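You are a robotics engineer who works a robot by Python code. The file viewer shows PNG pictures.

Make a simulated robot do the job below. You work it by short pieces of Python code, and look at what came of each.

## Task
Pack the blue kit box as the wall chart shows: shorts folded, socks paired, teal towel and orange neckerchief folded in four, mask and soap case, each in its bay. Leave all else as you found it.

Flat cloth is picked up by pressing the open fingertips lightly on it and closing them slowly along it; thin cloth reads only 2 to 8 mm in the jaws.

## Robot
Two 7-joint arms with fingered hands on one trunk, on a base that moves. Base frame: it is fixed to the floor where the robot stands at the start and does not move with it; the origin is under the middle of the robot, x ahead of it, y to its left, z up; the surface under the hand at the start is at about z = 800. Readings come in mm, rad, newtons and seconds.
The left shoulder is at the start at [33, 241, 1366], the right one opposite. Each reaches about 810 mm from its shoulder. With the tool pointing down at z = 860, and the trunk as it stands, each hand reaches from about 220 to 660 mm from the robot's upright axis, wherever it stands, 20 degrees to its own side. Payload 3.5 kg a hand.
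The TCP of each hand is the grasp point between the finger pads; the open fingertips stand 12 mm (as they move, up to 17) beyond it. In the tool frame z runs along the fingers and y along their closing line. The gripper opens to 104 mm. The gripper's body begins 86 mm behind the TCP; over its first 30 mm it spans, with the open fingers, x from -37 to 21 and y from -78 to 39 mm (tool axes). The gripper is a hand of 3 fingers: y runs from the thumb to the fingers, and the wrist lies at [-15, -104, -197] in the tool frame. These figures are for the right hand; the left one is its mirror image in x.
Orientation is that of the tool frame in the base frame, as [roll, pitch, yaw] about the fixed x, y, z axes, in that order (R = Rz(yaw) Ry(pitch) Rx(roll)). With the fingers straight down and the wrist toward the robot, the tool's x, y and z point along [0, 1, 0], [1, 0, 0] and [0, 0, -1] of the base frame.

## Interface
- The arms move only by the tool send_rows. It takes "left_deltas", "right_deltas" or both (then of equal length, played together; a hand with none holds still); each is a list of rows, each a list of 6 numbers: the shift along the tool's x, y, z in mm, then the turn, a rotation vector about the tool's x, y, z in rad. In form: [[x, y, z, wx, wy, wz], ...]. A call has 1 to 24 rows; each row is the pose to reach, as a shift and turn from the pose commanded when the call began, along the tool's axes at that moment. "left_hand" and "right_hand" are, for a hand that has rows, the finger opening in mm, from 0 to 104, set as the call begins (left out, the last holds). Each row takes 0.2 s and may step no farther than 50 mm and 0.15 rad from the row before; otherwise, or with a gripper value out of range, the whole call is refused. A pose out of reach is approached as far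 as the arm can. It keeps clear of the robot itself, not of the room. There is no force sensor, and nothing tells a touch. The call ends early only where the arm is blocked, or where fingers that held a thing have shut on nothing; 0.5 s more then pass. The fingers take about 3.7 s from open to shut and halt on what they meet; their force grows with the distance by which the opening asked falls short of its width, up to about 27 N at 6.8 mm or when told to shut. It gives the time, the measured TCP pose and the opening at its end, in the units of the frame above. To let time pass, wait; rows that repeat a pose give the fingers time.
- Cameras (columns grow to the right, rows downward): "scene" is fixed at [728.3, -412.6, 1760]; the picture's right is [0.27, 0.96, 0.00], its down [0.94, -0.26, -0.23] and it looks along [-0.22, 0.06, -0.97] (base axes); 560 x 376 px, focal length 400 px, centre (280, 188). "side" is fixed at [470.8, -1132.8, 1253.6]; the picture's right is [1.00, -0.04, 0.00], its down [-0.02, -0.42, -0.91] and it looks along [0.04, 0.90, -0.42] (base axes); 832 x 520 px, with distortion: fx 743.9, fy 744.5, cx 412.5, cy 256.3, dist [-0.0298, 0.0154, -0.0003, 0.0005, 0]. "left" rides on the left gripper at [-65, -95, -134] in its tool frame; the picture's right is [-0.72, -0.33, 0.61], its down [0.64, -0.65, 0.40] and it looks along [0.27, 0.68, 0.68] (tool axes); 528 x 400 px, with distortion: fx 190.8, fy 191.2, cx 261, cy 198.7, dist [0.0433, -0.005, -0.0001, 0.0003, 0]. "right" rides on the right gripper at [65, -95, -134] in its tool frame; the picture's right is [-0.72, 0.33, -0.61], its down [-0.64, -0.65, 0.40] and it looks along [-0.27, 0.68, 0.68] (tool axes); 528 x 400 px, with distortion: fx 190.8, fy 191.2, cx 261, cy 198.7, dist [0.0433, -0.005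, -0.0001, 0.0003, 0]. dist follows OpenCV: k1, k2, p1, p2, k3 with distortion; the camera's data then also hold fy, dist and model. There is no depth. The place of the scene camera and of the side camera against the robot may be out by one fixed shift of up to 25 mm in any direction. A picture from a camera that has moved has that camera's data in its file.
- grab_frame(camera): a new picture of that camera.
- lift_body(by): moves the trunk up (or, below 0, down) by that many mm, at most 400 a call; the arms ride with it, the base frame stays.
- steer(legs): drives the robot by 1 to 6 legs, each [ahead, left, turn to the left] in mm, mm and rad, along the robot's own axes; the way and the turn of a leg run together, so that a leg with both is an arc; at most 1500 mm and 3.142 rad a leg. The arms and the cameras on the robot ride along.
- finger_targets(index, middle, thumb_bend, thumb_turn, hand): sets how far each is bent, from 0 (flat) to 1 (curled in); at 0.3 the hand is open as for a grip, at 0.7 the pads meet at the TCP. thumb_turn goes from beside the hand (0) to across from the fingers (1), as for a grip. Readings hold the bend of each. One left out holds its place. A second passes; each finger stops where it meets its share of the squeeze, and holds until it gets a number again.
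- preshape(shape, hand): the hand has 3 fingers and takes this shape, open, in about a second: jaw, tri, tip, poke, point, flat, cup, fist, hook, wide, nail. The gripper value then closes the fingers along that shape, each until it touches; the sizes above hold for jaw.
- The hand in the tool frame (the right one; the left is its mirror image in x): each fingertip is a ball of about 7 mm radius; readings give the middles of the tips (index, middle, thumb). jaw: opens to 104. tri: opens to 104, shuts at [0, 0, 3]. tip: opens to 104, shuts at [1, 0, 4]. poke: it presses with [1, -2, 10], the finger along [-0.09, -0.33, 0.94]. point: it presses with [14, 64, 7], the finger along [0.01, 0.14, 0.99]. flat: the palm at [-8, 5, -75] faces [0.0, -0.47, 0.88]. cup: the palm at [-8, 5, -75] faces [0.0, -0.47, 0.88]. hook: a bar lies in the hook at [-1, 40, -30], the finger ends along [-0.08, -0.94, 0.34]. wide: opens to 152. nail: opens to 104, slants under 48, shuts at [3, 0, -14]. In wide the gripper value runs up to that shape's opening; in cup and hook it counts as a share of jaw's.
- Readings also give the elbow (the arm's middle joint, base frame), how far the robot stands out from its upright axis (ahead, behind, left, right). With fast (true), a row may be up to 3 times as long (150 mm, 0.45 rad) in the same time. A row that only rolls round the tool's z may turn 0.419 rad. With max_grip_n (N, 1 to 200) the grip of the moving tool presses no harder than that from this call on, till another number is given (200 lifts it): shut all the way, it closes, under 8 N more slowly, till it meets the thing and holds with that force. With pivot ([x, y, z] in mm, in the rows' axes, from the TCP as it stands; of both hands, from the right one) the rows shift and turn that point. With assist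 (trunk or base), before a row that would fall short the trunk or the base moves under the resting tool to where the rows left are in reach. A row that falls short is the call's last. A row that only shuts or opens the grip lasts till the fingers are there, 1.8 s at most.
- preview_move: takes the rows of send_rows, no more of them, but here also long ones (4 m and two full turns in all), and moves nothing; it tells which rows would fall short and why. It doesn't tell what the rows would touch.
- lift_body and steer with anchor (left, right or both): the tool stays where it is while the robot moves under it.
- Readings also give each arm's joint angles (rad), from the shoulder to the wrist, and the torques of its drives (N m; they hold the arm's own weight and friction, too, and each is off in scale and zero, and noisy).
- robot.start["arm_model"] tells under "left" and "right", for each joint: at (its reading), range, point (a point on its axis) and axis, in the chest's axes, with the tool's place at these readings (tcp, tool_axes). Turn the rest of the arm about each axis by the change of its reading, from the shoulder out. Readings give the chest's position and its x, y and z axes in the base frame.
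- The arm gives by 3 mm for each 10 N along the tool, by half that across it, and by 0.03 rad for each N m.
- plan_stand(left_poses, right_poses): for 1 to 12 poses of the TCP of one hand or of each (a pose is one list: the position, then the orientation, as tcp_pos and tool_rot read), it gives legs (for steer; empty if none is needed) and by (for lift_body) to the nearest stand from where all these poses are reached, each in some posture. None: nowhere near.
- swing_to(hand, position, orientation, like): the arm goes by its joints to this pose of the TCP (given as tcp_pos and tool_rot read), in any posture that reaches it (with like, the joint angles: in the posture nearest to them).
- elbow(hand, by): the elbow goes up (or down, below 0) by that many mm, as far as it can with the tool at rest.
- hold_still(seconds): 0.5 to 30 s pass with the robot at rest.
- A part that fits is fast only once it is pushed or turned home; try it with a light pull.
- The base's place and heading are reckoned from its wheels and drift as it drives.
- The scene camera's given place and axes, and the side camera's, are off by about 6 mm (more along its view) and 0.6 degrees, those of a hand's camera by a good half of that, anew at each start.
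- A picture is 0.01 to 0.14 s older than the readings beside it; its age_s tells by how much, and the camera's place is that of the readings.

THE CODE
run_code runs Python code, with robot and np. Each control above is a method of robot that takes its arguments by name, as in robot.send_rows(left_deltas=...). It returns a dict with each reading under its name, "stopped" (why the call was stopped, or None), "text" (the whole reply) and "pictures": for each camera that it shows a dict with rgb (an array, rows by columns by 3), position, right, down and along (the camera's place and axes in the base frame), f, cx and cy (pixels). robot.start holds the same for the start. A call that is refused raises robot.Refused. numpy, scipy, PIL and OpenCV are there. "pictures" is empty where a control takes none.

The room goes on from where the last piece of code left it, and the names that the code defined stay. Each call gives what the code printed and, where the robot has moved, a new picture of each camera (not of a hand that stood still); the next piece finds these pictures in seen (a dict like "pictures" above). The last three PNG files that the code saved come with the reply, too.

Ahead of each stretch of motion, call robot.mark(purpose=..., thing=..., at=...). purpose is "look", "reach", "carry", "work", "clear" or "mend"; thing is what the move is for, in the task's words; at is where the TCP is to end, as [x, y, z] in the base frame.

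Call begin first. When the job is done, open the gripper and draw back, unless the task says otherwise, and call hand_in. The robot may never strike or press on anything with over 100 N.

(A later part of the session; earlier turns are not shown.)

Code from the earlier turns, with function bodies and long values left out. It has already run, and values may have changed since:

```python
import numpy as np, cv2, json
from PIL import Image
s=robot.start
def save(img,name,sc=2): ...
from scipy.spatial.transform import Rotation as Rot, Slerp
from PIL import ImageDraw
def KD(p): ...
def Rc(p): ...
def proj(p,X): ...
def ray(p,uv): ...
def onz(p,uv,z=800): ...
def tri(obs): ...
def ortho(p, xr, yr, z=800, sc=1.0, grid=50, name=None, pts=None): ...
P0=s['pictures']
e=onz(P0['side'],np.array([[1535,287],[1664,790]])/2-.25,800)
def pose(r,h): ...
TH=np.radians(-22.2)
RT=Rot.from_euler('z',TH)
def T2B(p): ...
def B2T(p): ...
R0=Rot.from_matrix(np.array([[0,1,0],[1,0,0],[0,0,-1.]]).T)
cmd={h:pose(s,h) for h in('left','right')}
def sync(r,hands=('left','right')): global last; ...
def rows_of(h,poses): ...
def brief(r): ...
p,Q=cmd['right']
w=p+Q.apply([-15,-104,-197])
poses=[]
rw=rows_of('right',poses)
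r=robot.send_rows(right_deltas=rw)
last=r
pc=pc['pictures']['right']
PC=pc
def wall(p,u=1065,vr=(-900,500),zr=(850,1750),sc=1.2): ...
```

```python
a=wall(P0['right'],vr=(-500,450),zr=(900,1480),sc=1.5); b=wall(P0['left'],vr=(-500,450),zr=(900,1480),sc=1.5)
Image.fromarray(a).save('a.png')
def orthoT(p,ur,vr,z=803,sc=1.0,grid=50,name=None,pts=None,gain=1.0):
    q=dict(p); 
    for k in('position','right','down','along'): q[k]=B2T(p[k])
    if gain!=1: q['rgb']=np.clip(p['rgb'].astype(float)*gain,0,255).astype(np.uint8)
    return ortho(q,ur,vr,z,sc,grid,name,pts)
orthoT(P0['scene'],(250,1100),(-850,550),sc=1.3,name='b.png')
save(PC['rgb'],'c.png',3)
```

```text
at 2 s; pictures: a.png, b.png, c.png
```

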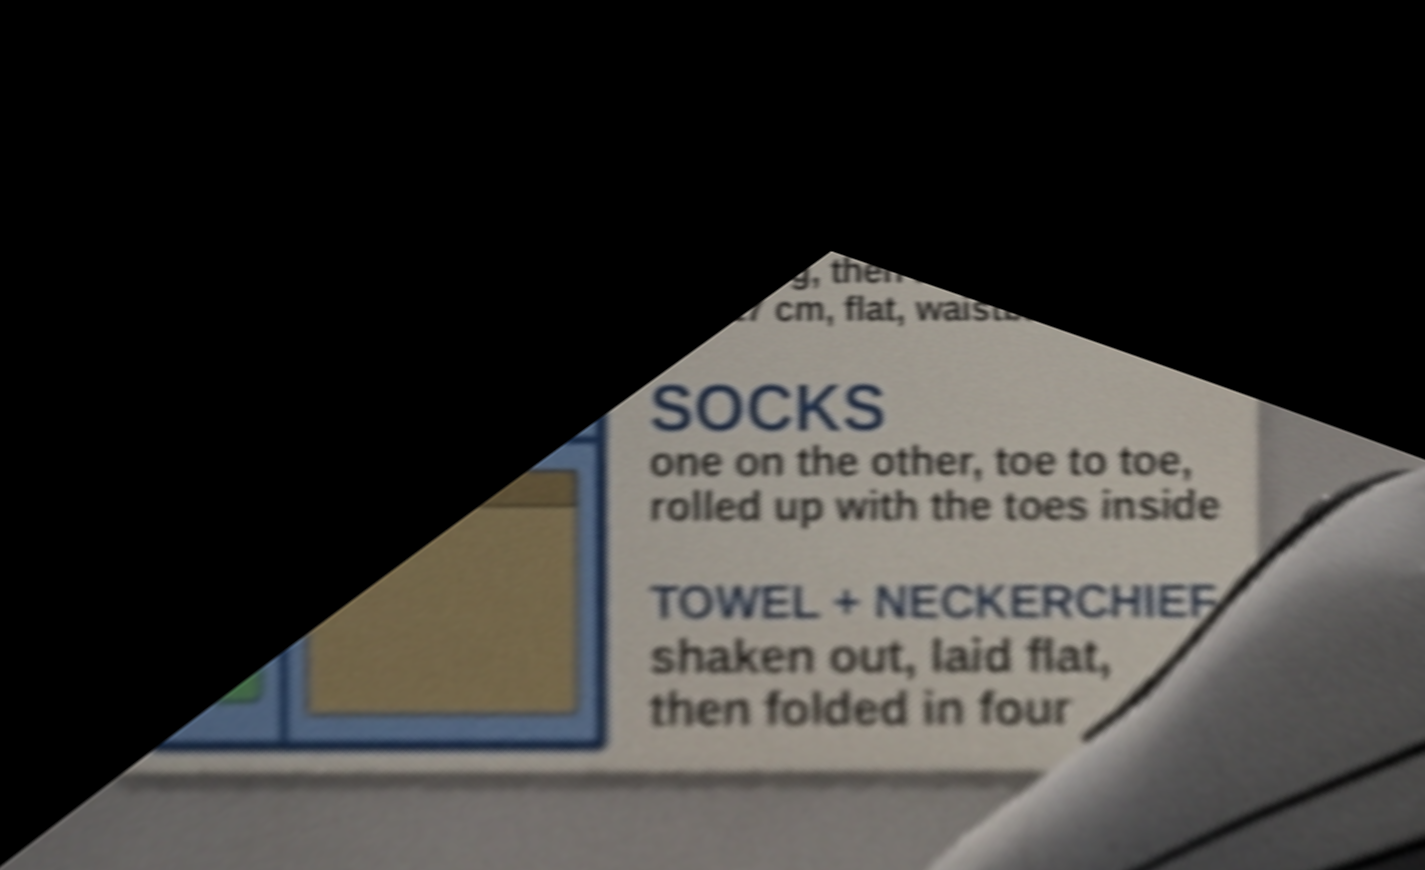

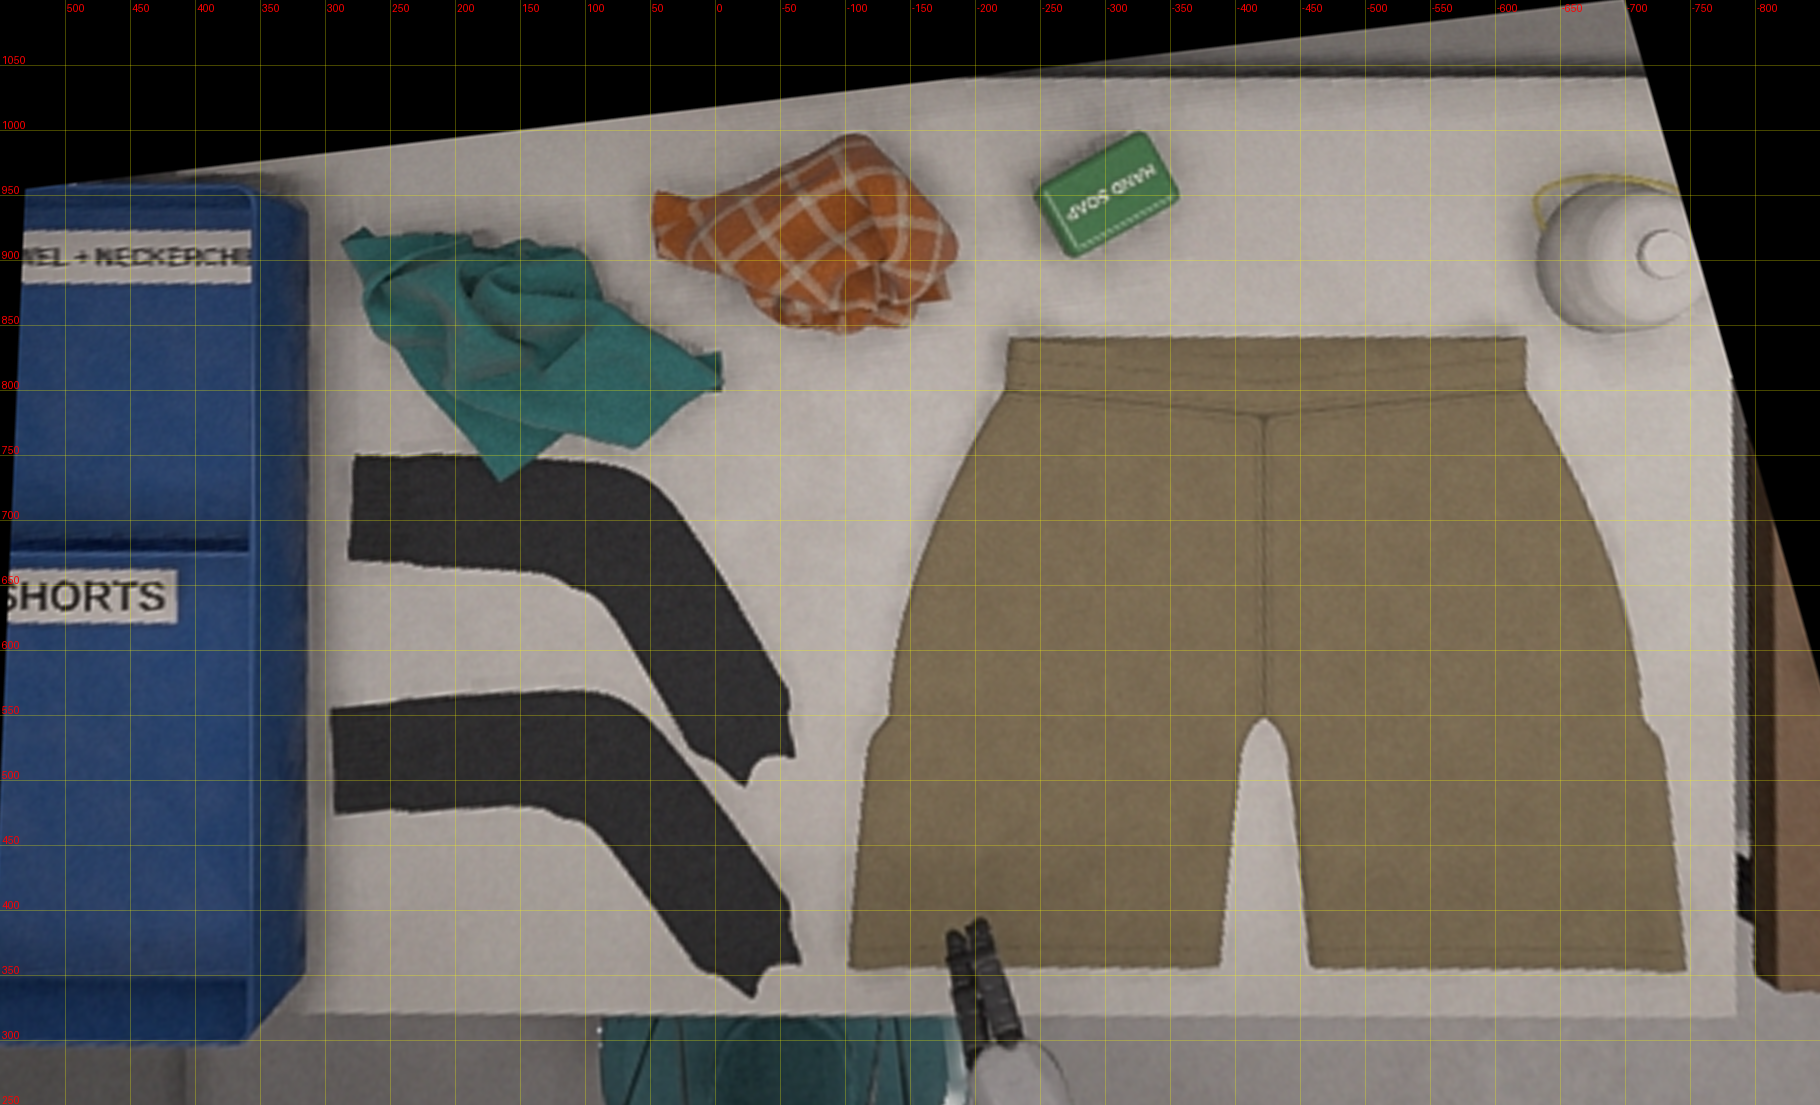

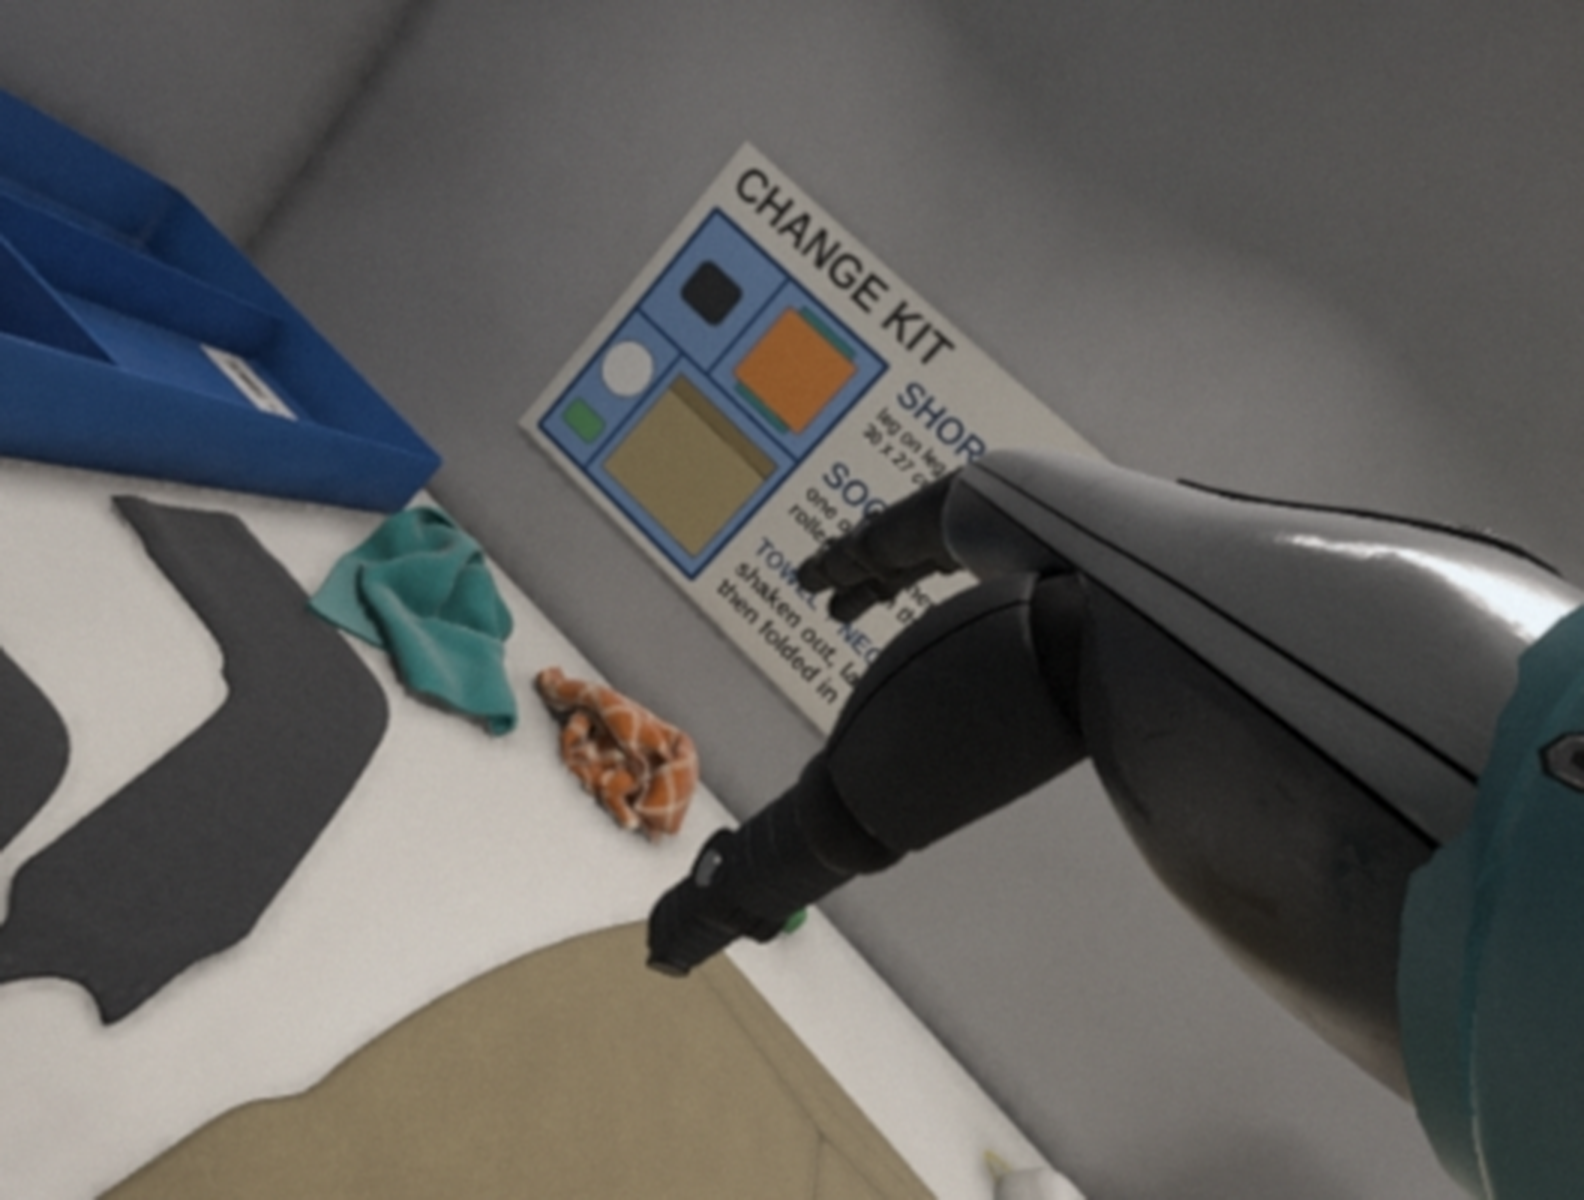

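```python
from scipy.optimize import least_squares
def u3(a,b): return np.array([a,b])/3-1/3
def u2(a,b): return np.array([a,b])/2-.25
views={'scene':P0['scene'],'side':P0['side'],'r0':P0['right'],'l0':P0['left'],'r1':PC}
vcam={'scene':'scene','side':'side','r0':'right','l0':'left','r1':'right'}
OBS={
'hemL':{'scene':u3(909,292),'r0':u3(367,678),'l0':u3(1471,651),'side':u2(533,540)},
'toe1':{'scene':u3(999,276),'r0':u3(187,553),'l0':u3(1284,745),'side':u2(556,500)},
'toe1b':{'scene':u3(951,299),'r0':u3(319,605),'l0':u3(1352,677),'side':u2(563,526)},
'toe2':{'scene':u3(989,454),'r0':u3(542,461),'l0':u3(1144,500),'side':u2(767,531)},
'toe2b':{'scene':u3(939,475),'r0':u3(610,509),'l0':u3(1200,445),'side':u2(777,559),'r1':u3(107,1025)},
'cuff2':{'scene':u3(1349,704),'r0':u3(528,103),'l0':u3(769,498),'side':u2(1099,405),'r1':u3(111,496)},
'cuff1':{'scene':u3(1367,472),'l0':u3(765,664),'side':u2(879,373)},
'crotch':{'scene':u3(507,461),'r0':u3(930,943),'side':u2(552,899)},
'hemLi':{'scene':u3(585,258),'side':u2(261,774)},
'hemRi':{'scene':u3(505,248),'side':u2(164,853)},
'waistL':{'scene':u3(686,844),'side':u2(1250,771),'l0':u3(1287,22)},
'seam':{'scene':u3(457,737),'side':u2(1047,1014),'r1':u3(822,1135)},
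'towc':{'scene':u3(1199,762),'side':u2(1151,462),'r1':u3(308,604),'l0':u3(852,402)},
'boxFR':{'scene':u3(1448,1096),'side':u2(1468,333),'r1':u3(441,461),'l0':u3(700,312)},
'boxNR':{'scene':u3(1450,291),'side':u2(756,264)},
'chart':{'l0':u3(647,236),'side':u2(1630,245),'r1':u3(518,426)},
'chart2':{'r0':u3(1015,238),'r1':u3(692,580)},
}
FIX=[]
p,Q=pose(s,'right'); tr=p+Q.apply(np.array(s['right_fingertips']))
p,Q=pose(s,'left'); tl=p+Q.apply(np.array(s['left_fingertips']))
FIX=[('scene',tr[0],u3(813,303)),('scene',tr[1],u3(793,309)),('scene',tl[0],u3(1238,183)),('scene',tl[1],u3(1262,180)),
('side',tr[1],u2(597,373)),('side',tr[2],u2(384,366)),('side',tl[2],u2(499,136)),('side',tl[0],u2(664,137)),
('r0',tr[0],u3(816,573)),('r0',tr[1],u3(848,603)),('r0',tr[2],u3(674,945)),
('l0',tl[0],u3(765,580)),('l0',tl[1],u3(733,610)),('l0',tl[2],u3(916,953))]
def corr(p,d):
    q=dict(p); M=Rc(p); 
    q['position']=p['position']+d[:3]@M
    M2=Rot.from_rotvec(d[3:6]).as_matrix()@M
    q['right'],q['down'],q['along']=M2; return q
cams=['scene','side','right','left']
names=list(OBS)
X0=np.array([tri([(views[v],u) for v,u in OBS[n].items()])[0] for n in names])
flat=['hemL','toe1','toe1b','toe2','toe2b','cuff2','cuff1','crotch','hemLi','hemRi','waistL','seam']
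def res(x):
    D={c:x[6*i:6*i+6] for i,c in enumerate(cams)}; sh=x[24:27]; zt=x[27]; X=x[28:].reshape(-1,3)
    V={v:corr(views[v],D[vcam[v]]) for v in views}; R=[]
    for n,Xi in zip(names,X):
        for v,u in OBS[n].items(): R+=list((proj(V[v],Xi)[0]-u)/0.6)
        if n in flat: R.append((Xi[2]-zt)/2.5)
    for v,Xi,u in FIX: R+=list((proj(V[v],Xi)[0]-u)/(1.0 if v in('scene','side') else 2.5))
    for c in cams:
        d=D[c]
        if c in('scene','side'): R+=list((d[:3]@Rc(P0[c])-sh)/6)+list(d[3:]/0.009)
        else: R+=list(d[:3]/3)+list(d[3:]/0.005)
    R+=list(sh/15)
    return np.array(R)
sol=least_squares(res,np.r_[np.zeros(27),805,X0.ravel()],loss='soft_l1',x_scale='jac')
x=sol.x; CAL={c:x[6*i:6*i+6].copy() for i,c in enumerate(cams)}
np.set_printoptions(suppress=True,linewidth=160)
print({c:CAL[c].round(4) for c in cams},x[24:28].round(1),np.sqrt(np.mean(sol.fun**2)),np.abs(sol.fun).max())
for n,Xi in zip(names,x[28:].reshape(-1,3)): print(n,B2T(Xi).round(1))
def cam(c,p=None):
    if p is None: p=robot.grab_frame(camera=c)['pictures'][c]
    return corr(p,CAL[c])
orthoT(cam('scene',P0['scene']),(250,1100),(-850,550),z=x[27],sc=1.3,name='b.png')
```

```text
{'scene': array([12.9084,  9.7829,  6.1427,  0.009 , -0.0069,  0.0009]), 'side': array([ 8.6409,  2.7621, 18.4733, -0.0025,  0.0044, -0.0019]), 'right': array([-2.4614,  1.323 ,  4.9092, -0.001 ,  0.0022,  0.0009]), 'left': array([-3.0229, -3.0757,  4.2664,  0.0032, -0.0063, -0.0004])} [  9.6  11.8  -8.7 805.8] 0.7075717581255222 3.301052671818411
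hemL [377.9 -82.8 808.7]
toe1 [352.8  -9.3 803.9]
toe1b [378.7 -45.3 803.6]
toe2 [512.9  -1.9 802.8]
toe2b [535.8 -40.7 802.9]
cuff2 [685.5 299.  807.4]
cuff1 [492.6 308.2 809.1]
crotch [ 567.  -394.6  803.7]
hemLi [ 379.8 -361.6  805.3]
hemRi [ 379.6 -430.8  805.7]
waistL [ 853.6 -202.1  813.7]
seam [ 793.1 -393.8  807.5]
towc [745.6 182.5 812.1]
boxFR [956.6 338.3 887.4]
boxNR [366.5 336.9 887.5]
chart [1059.4  367.2  958.1]
chart2 [1067.4   47.9  976.7]
at 2 s; pictures: b.png
```

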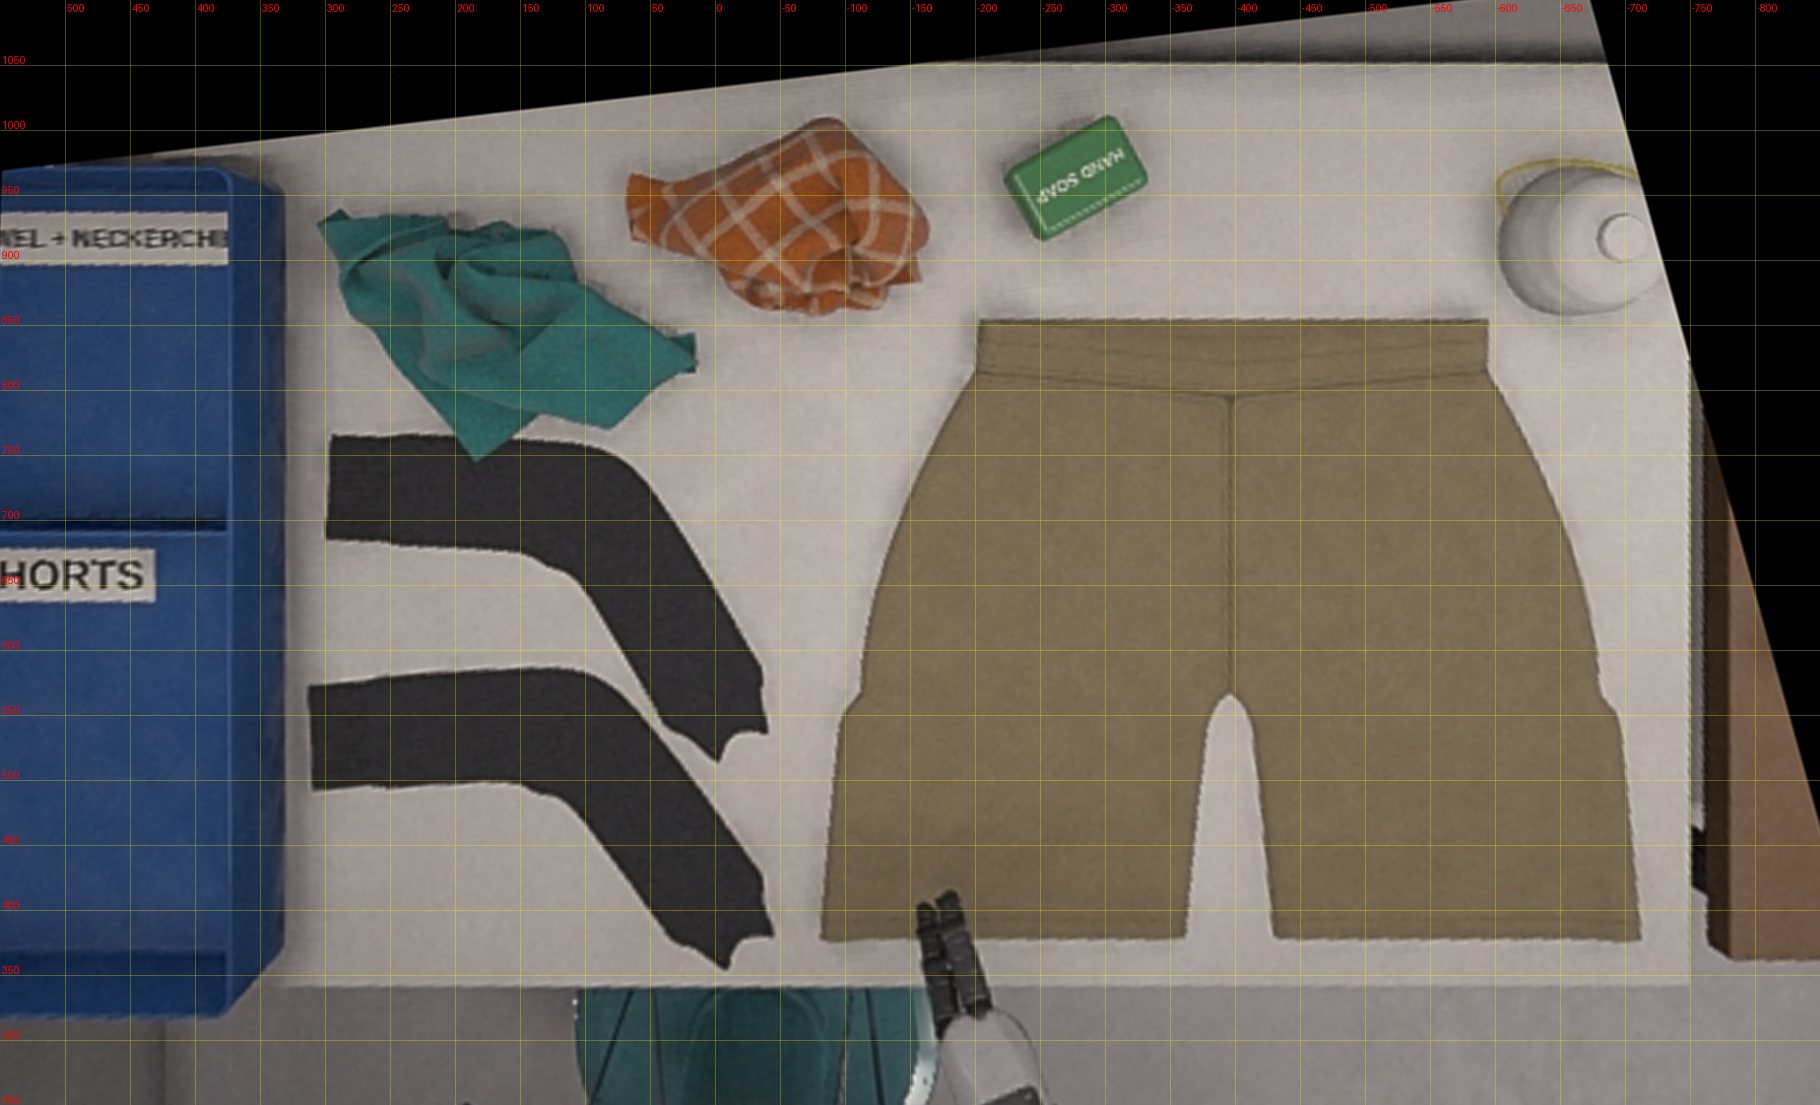

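```python
AM=s['arm_model']
def fk(h,q,full=False):
    m=AM[h]; R=np.eye(3); t=np.zeros(3); pts=[];axs=[]
    for i in range(7):
        a=np.array(m['axis'][i]); a=a/np.linalg.norm(a); p=np.array(m['point'][i])
        pts.append(R@p+t); axs.append(R@a)
        Ri=Rot.from_rotvec(a*(q[i]-m['at'][i])).as_matrix()
        t=R@(p-Ri@p)+t; R=R@Ri
    tcp=R@np.array(m['tcp'])+t; Rt=R@np.array(m['tool_axes']).T
    return (tcp,Rt,np.array(pts),np.array(axs)) if full else (tcp,Rt)
def chest(r): return np.array(r['chest position'],float),np.array(r['chest axes'],float).T
c,C=chest(r); t,Rt=fk('right',r['right_joint angles']); print(c+C@t,r['right_tcp_pos'])
def ik(h,p,Q,ch,q0,it=60):
    c,C=ch; pc=C.T@(p-c); Rc_=C.T@Q.as_matrix(); rg=np.array(AM[h]['range']); lo=rg[:,0]+.04;hi=rg[:,1]-.04
    q=np.clip(np.array(q0,float),lo,hi)
    for _ in range(it):
        t,R,P,A=fk(h,q,True)
        e=np.r_[(pc-t)/300,Rot.from_matrix(Rc_@R.T).as_rotvec()]
        if np.linalg.norm(e)<1e-3: break
        J=np.r_[np.cross(A,t-P).T/300,A.T]
        free=np.ones(7)
        for k in range(2):
            Jf=J*free; dq=Jf.T@np.linalg.solve(Jf@Jf.T+2e-3*np.eye(6),e)
            bad=((q<=lo)&(dq<0))|((q>=hi)&(dq>0))
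            if not bad.any(): break
            free[bad]=0
        dq*=min(1,0.3/np.abs(dq).max()); q=np.clip(q+dq,lo,hi)
    t,R,P,A=fk(h,q,True)
    return q,np.linalg.norm(pc-t)+300*Rot.from_matrix(Rc_@R.T).magnitude(),c+P@C.T
def ORI(yaw=0,pitch=0,roll=0):
    # table-frame orientation: yaw (deg) of thumb->fingers direction, pitch>0: fingers point forward, roll>0: fingers point left
    return Rot.from_euler('z',np.radians(yaw)+TH)*Rot.from_euler('y',-np.radians(pitch))*Rot.from_euler('x',np.radians(roll))*R0
def PL(pT,Q): return list(map(float,np.r_[T2B(pT),Q.as_euler('xyz')]))
def ps(**k):
    o=robot.plan_stand(**k); print(o['text'] if isinstance(o,dict) else o); return o
o=ps(right_poses=[PL([830,-570,815],ORI()),PL([830,-220,815],ORI())])
print(o)
o=ps(right_poses=[PL([830,-570,815],ORI()),PL([830,-220,815],ORI())],left_poses=[PL([400,-680,815],ORI()),PL([400,-110,815],ORI())])
o=ps(right_poses=[PL([915,-650,850],ORI())])
o=ps(right_poses=[PL([960,-280,815],ORI())])
for h in('left','right'):
    t,R,P,A=fk(h,AM[h]['at'],True); print(np.linalg.norm(P[3]-P[1]),np.linalg.norm(P[5]-P[3]),R.T@(P[5]-t),R.T@A[6])
```

```text
[ 420.5314276  -323.44045442 1094.45235377] [420.4, -324.1, 1094.2]
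legs: [[150.0, -225.0, 0.0]]
by: -200.0
{'stopped': None, 'text': 'legs: [[150.0, -225.0, 0.0]]\nby: -200.0', 'legs': [[150.0, -225.0, 0.0]], 'by': -200.0, 'pictures': {}}
legs: [[0.0, -525.0, 0.0], [0.0, 0.0, 1.047]]
by: -200.0
legs: [[75.0, -450.0, 0.0]]
by: -200.0
legs: [[225.0, -75.0, 0.0], [0.0, 0.0, 0.262]]
by: -200.0
302.92231677444965 279.9602471780592 [  15.02152 -104.45855 -197.30981] [ 0.00003322 -0.60180461 -0.79863757]
302.99018135906647 279.92436478448957 [ -15.1413  -104.39727 -197.2296 ] [-0.00002535  0.60183769  0.79858261]
at 2 s; pictures: scene, side
```

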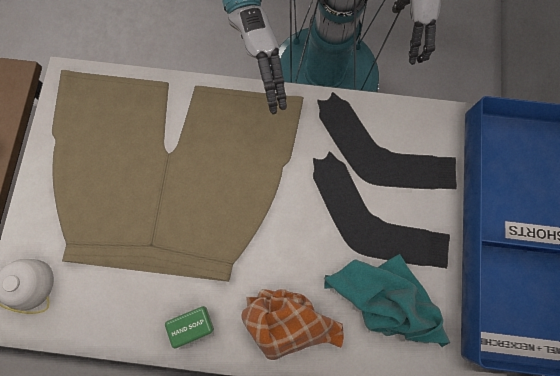

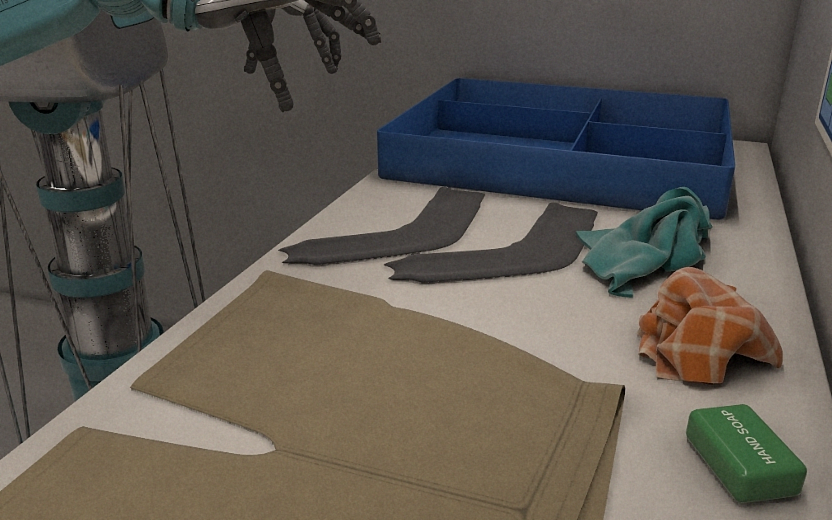

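```python
robot.mark(purpose='reach',thing='shorts',at=[420,-324,915])
r=robot.lift_body(by=-180); sync(r); brief(r); print(r['chest axes'],r['stands out'])
```

```text
t 4.3 stopped None
  left T [329.7 106.2 862.2] w 103.7 err [0. 0. 0.] 0.0 q [ 1.    0.13 -1.51  2.14  0.24 -2.01  1.61]
  right T [ 511.9 -141.   914.7] w 103.7 err [0. 0. 0.] 0.0 q [-0.43  0.44  0.27  2.46  0.23 -0.63  0.3 ]
  base [-1.4, 3.5, 0.0] chest [50.9, -0.0, 1187.9] trunk [-281.0, 473.0]
[[0.9898, 0.0, -0.1421], [0.0, 1.0, 0.0], [0.1421, 0.0, 0.9898]] [480.0, 240.0, 320.0, 440.0]
at 4 s; pictures: scene, right, left, side
```

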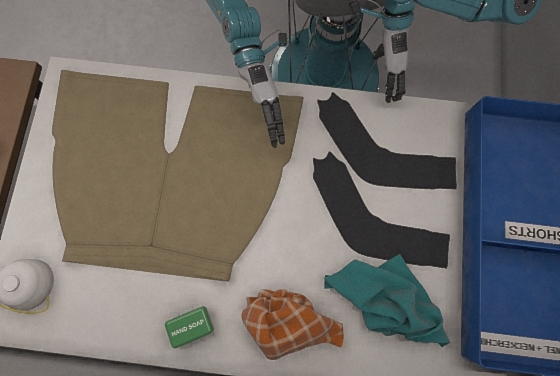

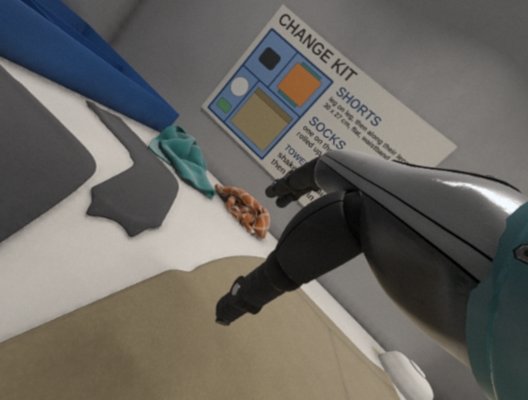

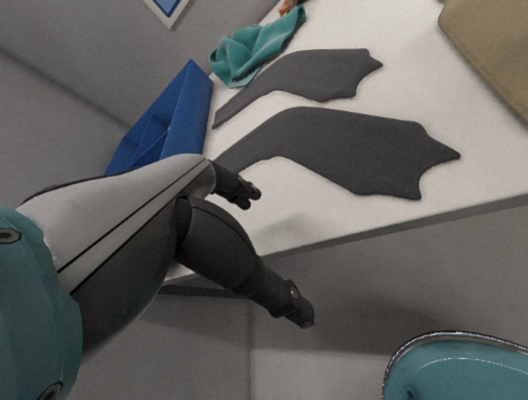

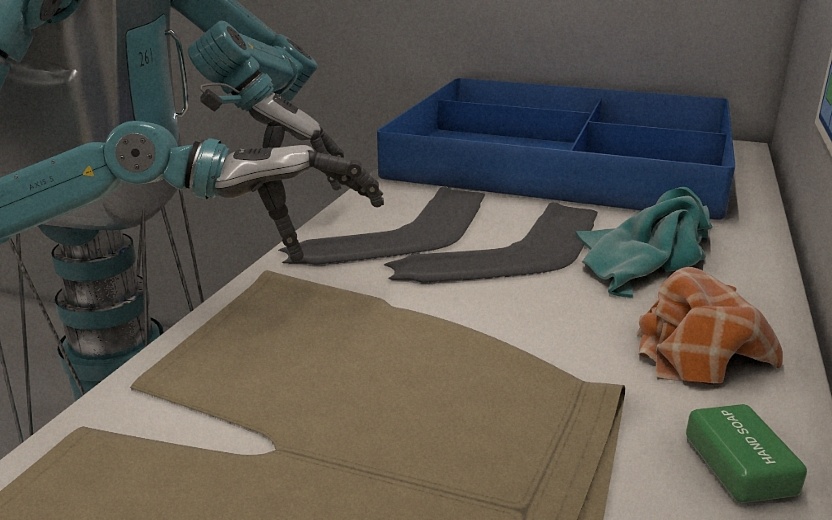

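```python
ims=[robot.grab_frame(camera='right')['pictures']['right'] for i in range(4)]
pp=dict(ims[0]); pp['rgb']=np.mean([i['rgb'] for i in ims],0).astype(np.uint8)
a=wall(cam('right',pp),vr=(-450,400),zr=(930,1450),sc=2)
a=np.clip(cv2.addWeighted(a,2.2,cv2.GaussianBlur(a,(0,0),6),-1.2,0)*1.2,0,255).astype(np.uint8)
Image.fromarray(a).save('a.png')
save(seen['side']['rgb'][:300,:420],'b.png',4)
```

```text
at 4 s; pictures: a.png, b.png
```

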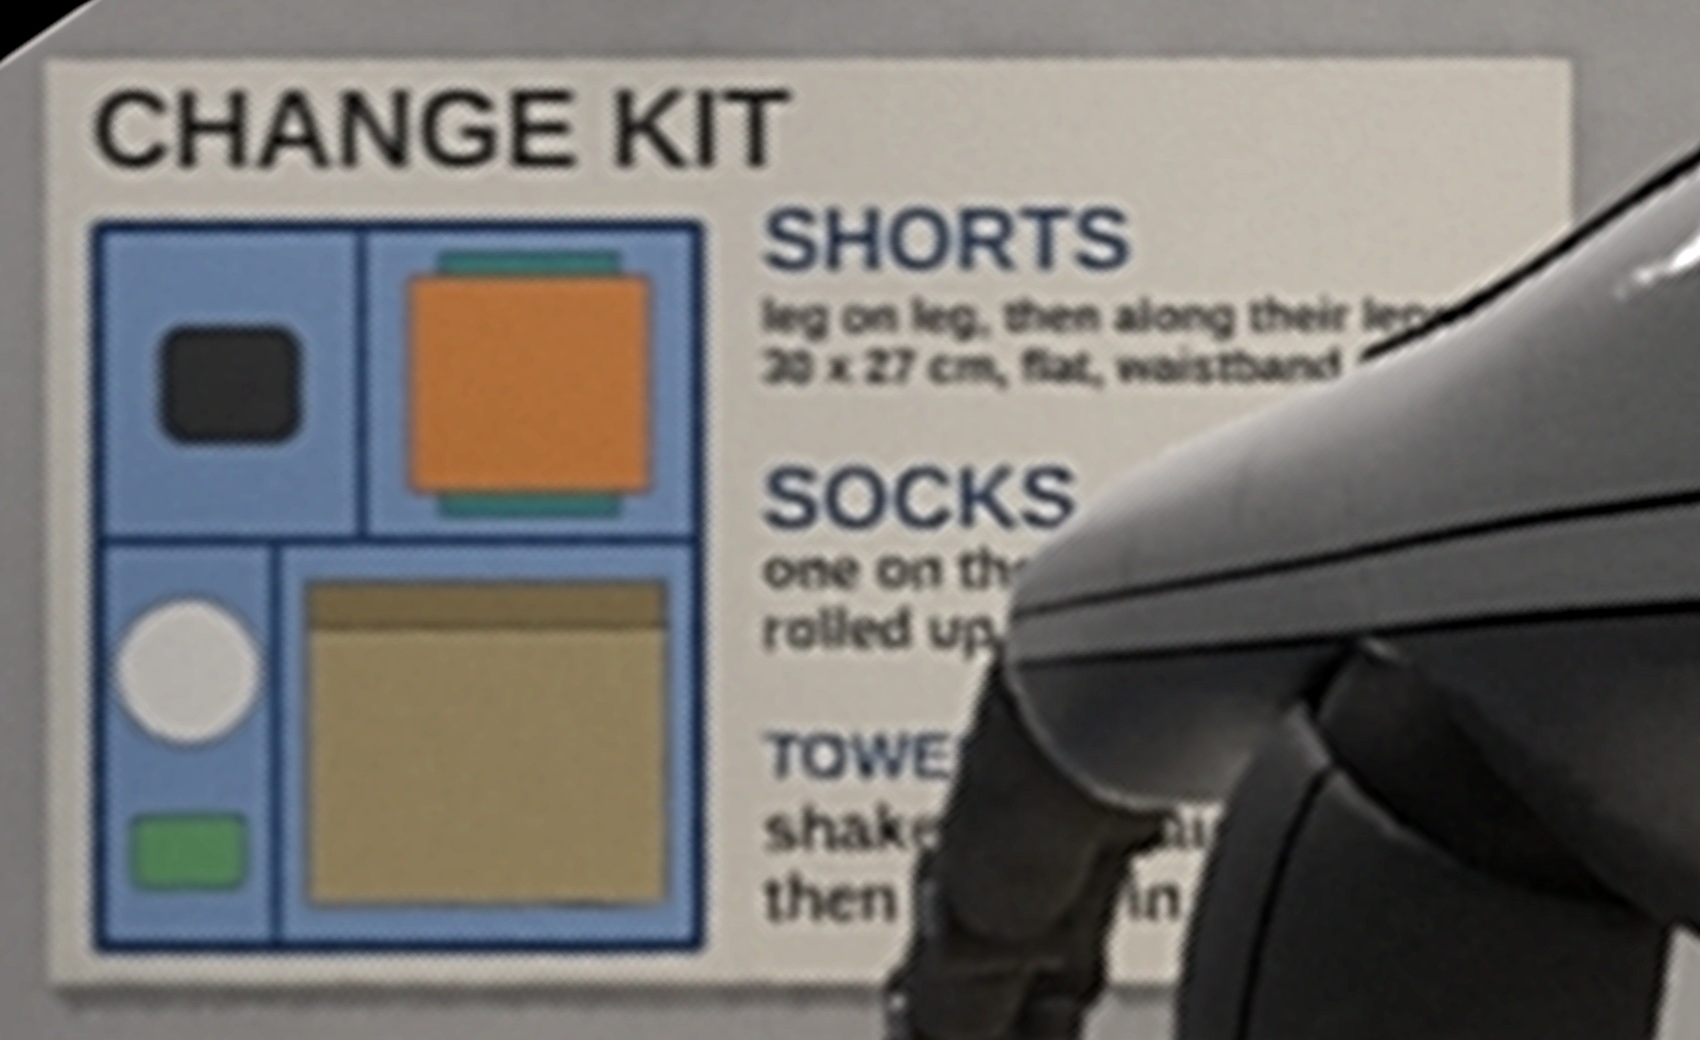

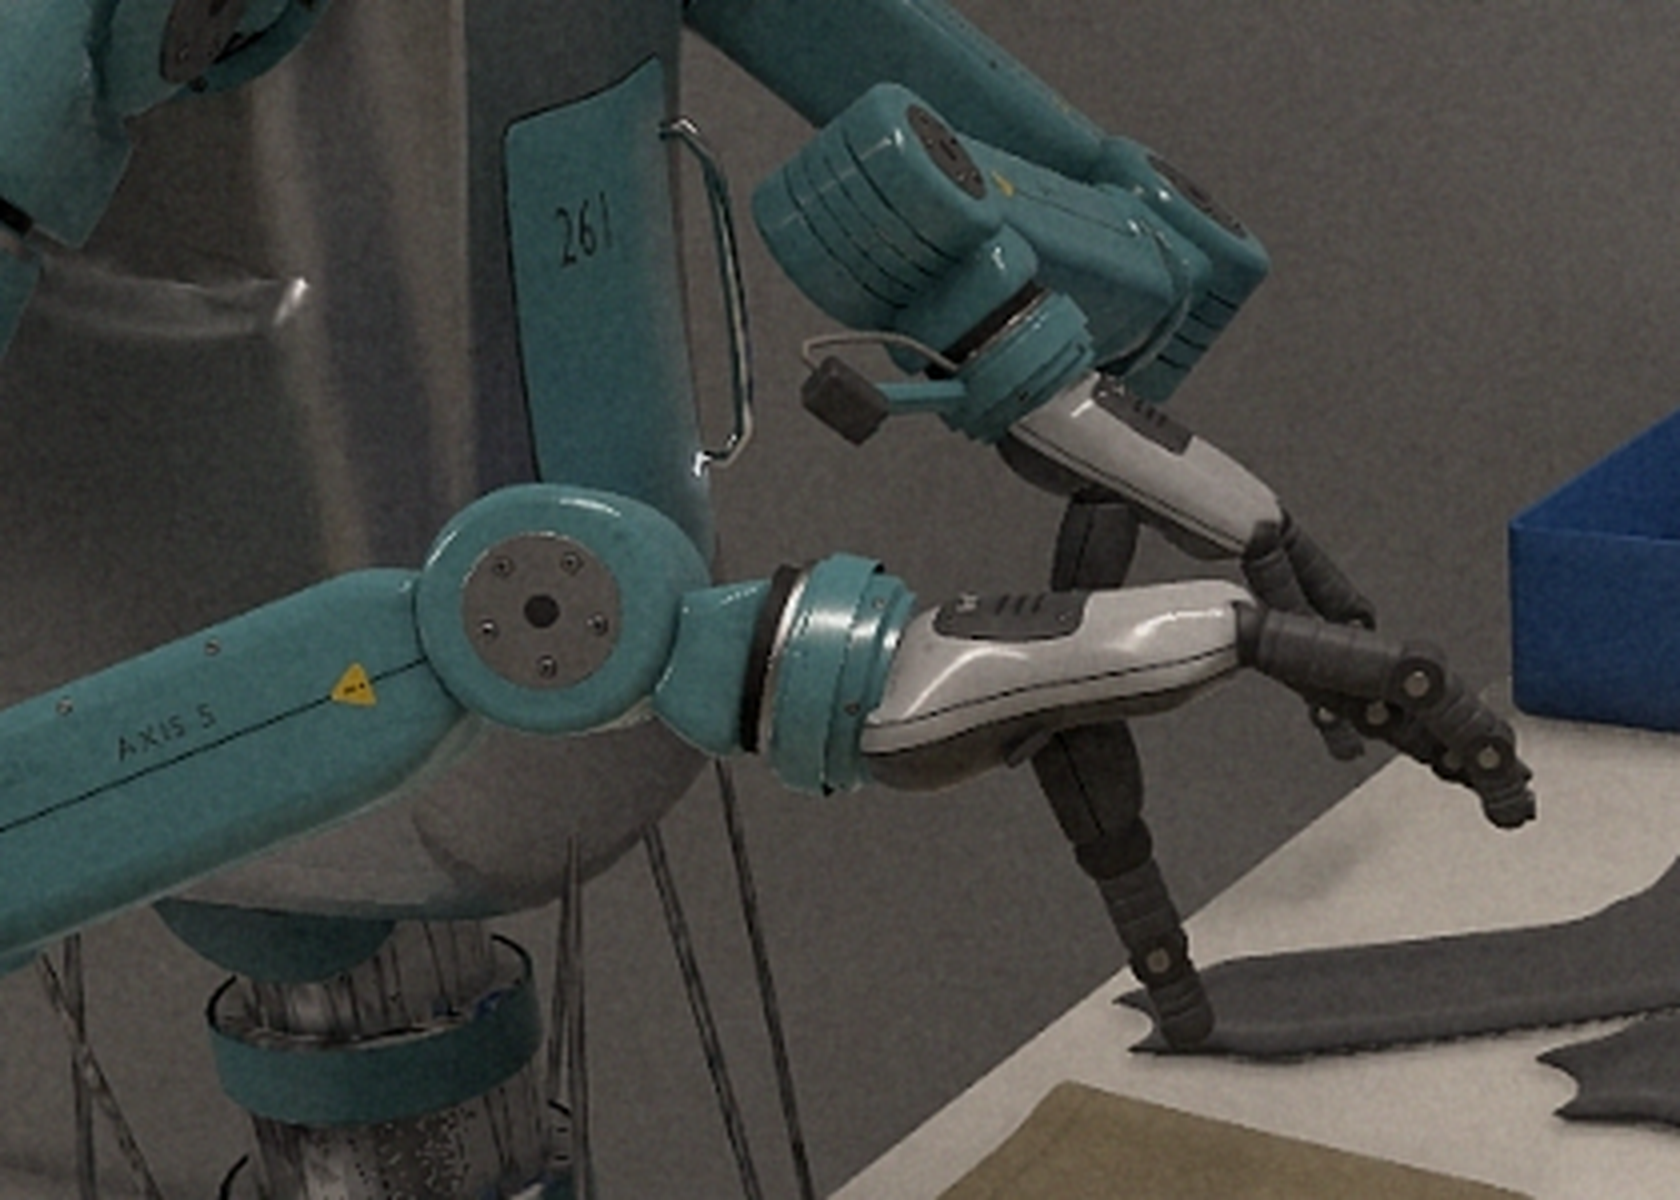

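```python
def basepose(r):
    x,y,a=r['robot x, y, heading']; return np.array([x,y,0.]),Rot.from_euler('z',a)
def TP(pT,Q): return (T2B(pT),Q)
def hyp(base,poses):
    # poses (base frame) for a robot at base=(u,v,heading deg in table frame) -> the same arm poses at the present stand
    b=T2B([base[0],base[1],0]); Rb=Rot.from_euler('z',np.radians(base[2])+TH); c,Rn=basepose(last)
    return [(c+Rn.apply(Rb.inv().apply(p-b)),Rn*Rb.inv()*Q) for p,Q in poses]
def pv(L=None,R=None,show=True):
    k={}
    if L is not None:k['left_deltas']=rows_of('left',L)
    if R is not None:k['right_deltas']=rows_of('right',R)
    try: o=robot.preview_move(**k)
    except robot.Refused as e: print('refused',e); return None
    t='\n'.join(l for l in o['text'].split('\n') if 'fingertips at the last' not in l)
    if show: print(t)
    return o
import time
t0=time.time()
b0=(110,-330,-40); b1=(110,70,-40)
L=hyp(b0,[TP([820,-585,900],ORI(-45)),TP([820,-585,815],ORI(-45)),TP([820,-585,880],ORI(-45))])+hyp(b1,[TP([820,-200,815],ORI(-45))])
R=hyp(b0,[TP([420,-690,900],ORI(-45)),TP([420,-690,815],ORI(-45)),TP([420,-600,960],ORI(-45))])+hyp(b1,[TP([420,-100,815],ORI(-45))])
o=pv(L,R); print(o, time.time()-t0)
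```

```text
right hand would fall short: row 1 (row 1: joint 4 at its end (1 is at the shoulder); short by 196.0 mm and 0.506 rad; the last pose is in reach with the trunk moved by 100.0 mm; with assist the robot looks for a place from which the rows are in reach)
{'stopped': None, 'text': 'right hand would fall short: row 1 (row 1: joint 4 at its end (1 is at the shoulder); short by 196.0 mm and 0.506 rad; the last pose is in reach with the trunk moved by 100.0 mm; with assist the robot looks for a place from which the rows are in reach)\nleft fingertips at the last pose, as now bent (base frame): [[774.0, 242.0, 812.0], [776.0, 259.0, 811.0], [658.0, 258.0, 813.0]]\nright fingertips at the last pose, as now bent (base frame): [[404.0, 74.0, 812.0], [404.0, 57.0, 811.0], [287.0, 78.0, 813.0]]', 'right hand would fall short': 'row 1 (row 1: joint 4 at its end (1 is at the shoulder); short by 196.0 mm and 0.506 rad; the last pose is in reach with the trunk moved by 100.0 mm; with assist the robot looks for a place from which the rows are in reach)', 'left fingertips at the last pose, as now bent (base frame)': [[774.0, 242.0, 812.0], [776.0, 259.0, 811.0], [658.0, 258.0, 813.0]], 'right fingertips at the last pose, as now bent (base frame)': [[404.0, 74.0, 812.0], [404.0, 57.0, 811.0], [287.0, 78.0, 813.0]], 'pictures': {}} 0.4519228935241699
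at 4 s; pictures: scene, side
```

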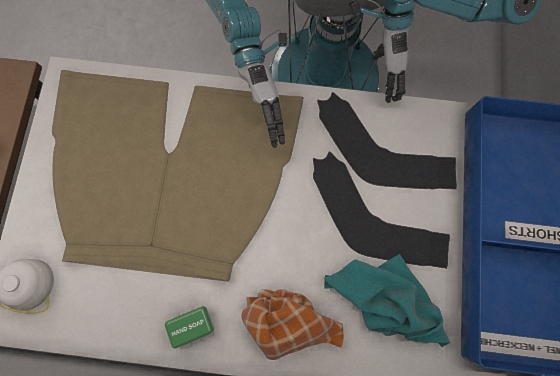

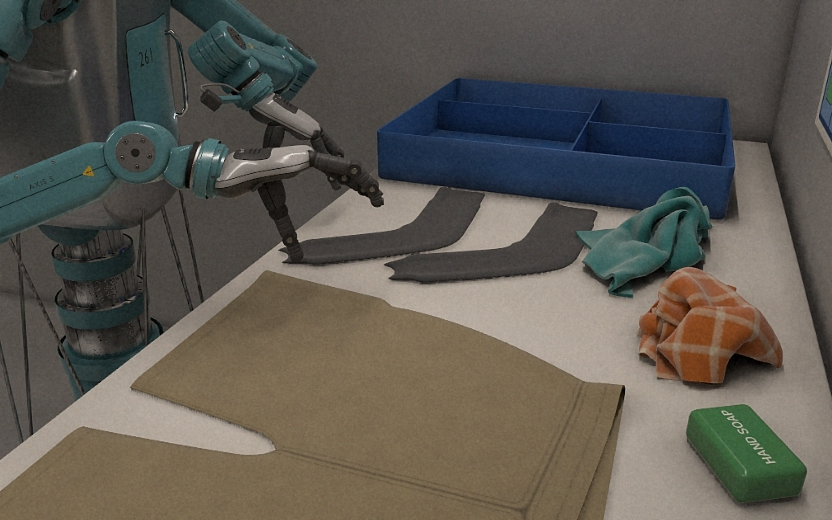

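```python
for h in('left','right'):
    t,R,P,A=fk(h,np.zeros(7),True); print(h,t.round(1),'\n',R.round(3),'\n',P.round(1),'\n',A.round(3))
```

```text
left [ -15.5  225.5 -800.5] 
 [[ 0.     0.799 -0.602]
 [ 1.     0.     0.   ]
 [ 0.    -0.602 -0.799]] 
 [[  20.   173.5    0. ]
 [  20.   240.5    0. ]
 [  20.   240.5  -90.5]
 [  48.7  240.6 -301.6]
 [  19.8  240.6 -390.7]
 [  19.9  240.6 -580. ]
 [  19.8  240.6 -635.1]] 
 [[ 0. -1.  0.]
 [ 1.  0.  0.]
 [ 0.  0.  1.]
 [-0. -1. -0.]
 [ 0. -0.  1.]
 [ 0. -1. -0.]
 [ 0. -0.  1.]]
right [ -15.4 -225.4 -800.4] 
 [[-0.     0.799 -0.602]
 [ 1.    -0.    -0.   ]
 [-0.    -0.602 -0.799]] 
 [[  20.  -173.5    0. ]
 [  20.  -240.5    0. ]
 [  20.  -240.5  -90.5]
 [  48.7 -240.5 -301.6]
 [  19.9 -240.5 -390.7]
 [  20.  -240.5 -580.1]
 [  20.  -240.5 -635. ]] 
 [[ 0. -1.  0.]
 [-1.  0.  0.]
 [ 0. -0. -1.]
 [ 0. -1.  0.]
 [ 0.  0. -1.]
 [-0. -1.  0.]
 [ 0. -0. -1.]]
at 4 s; pictures: none, as the robot has not moved
```

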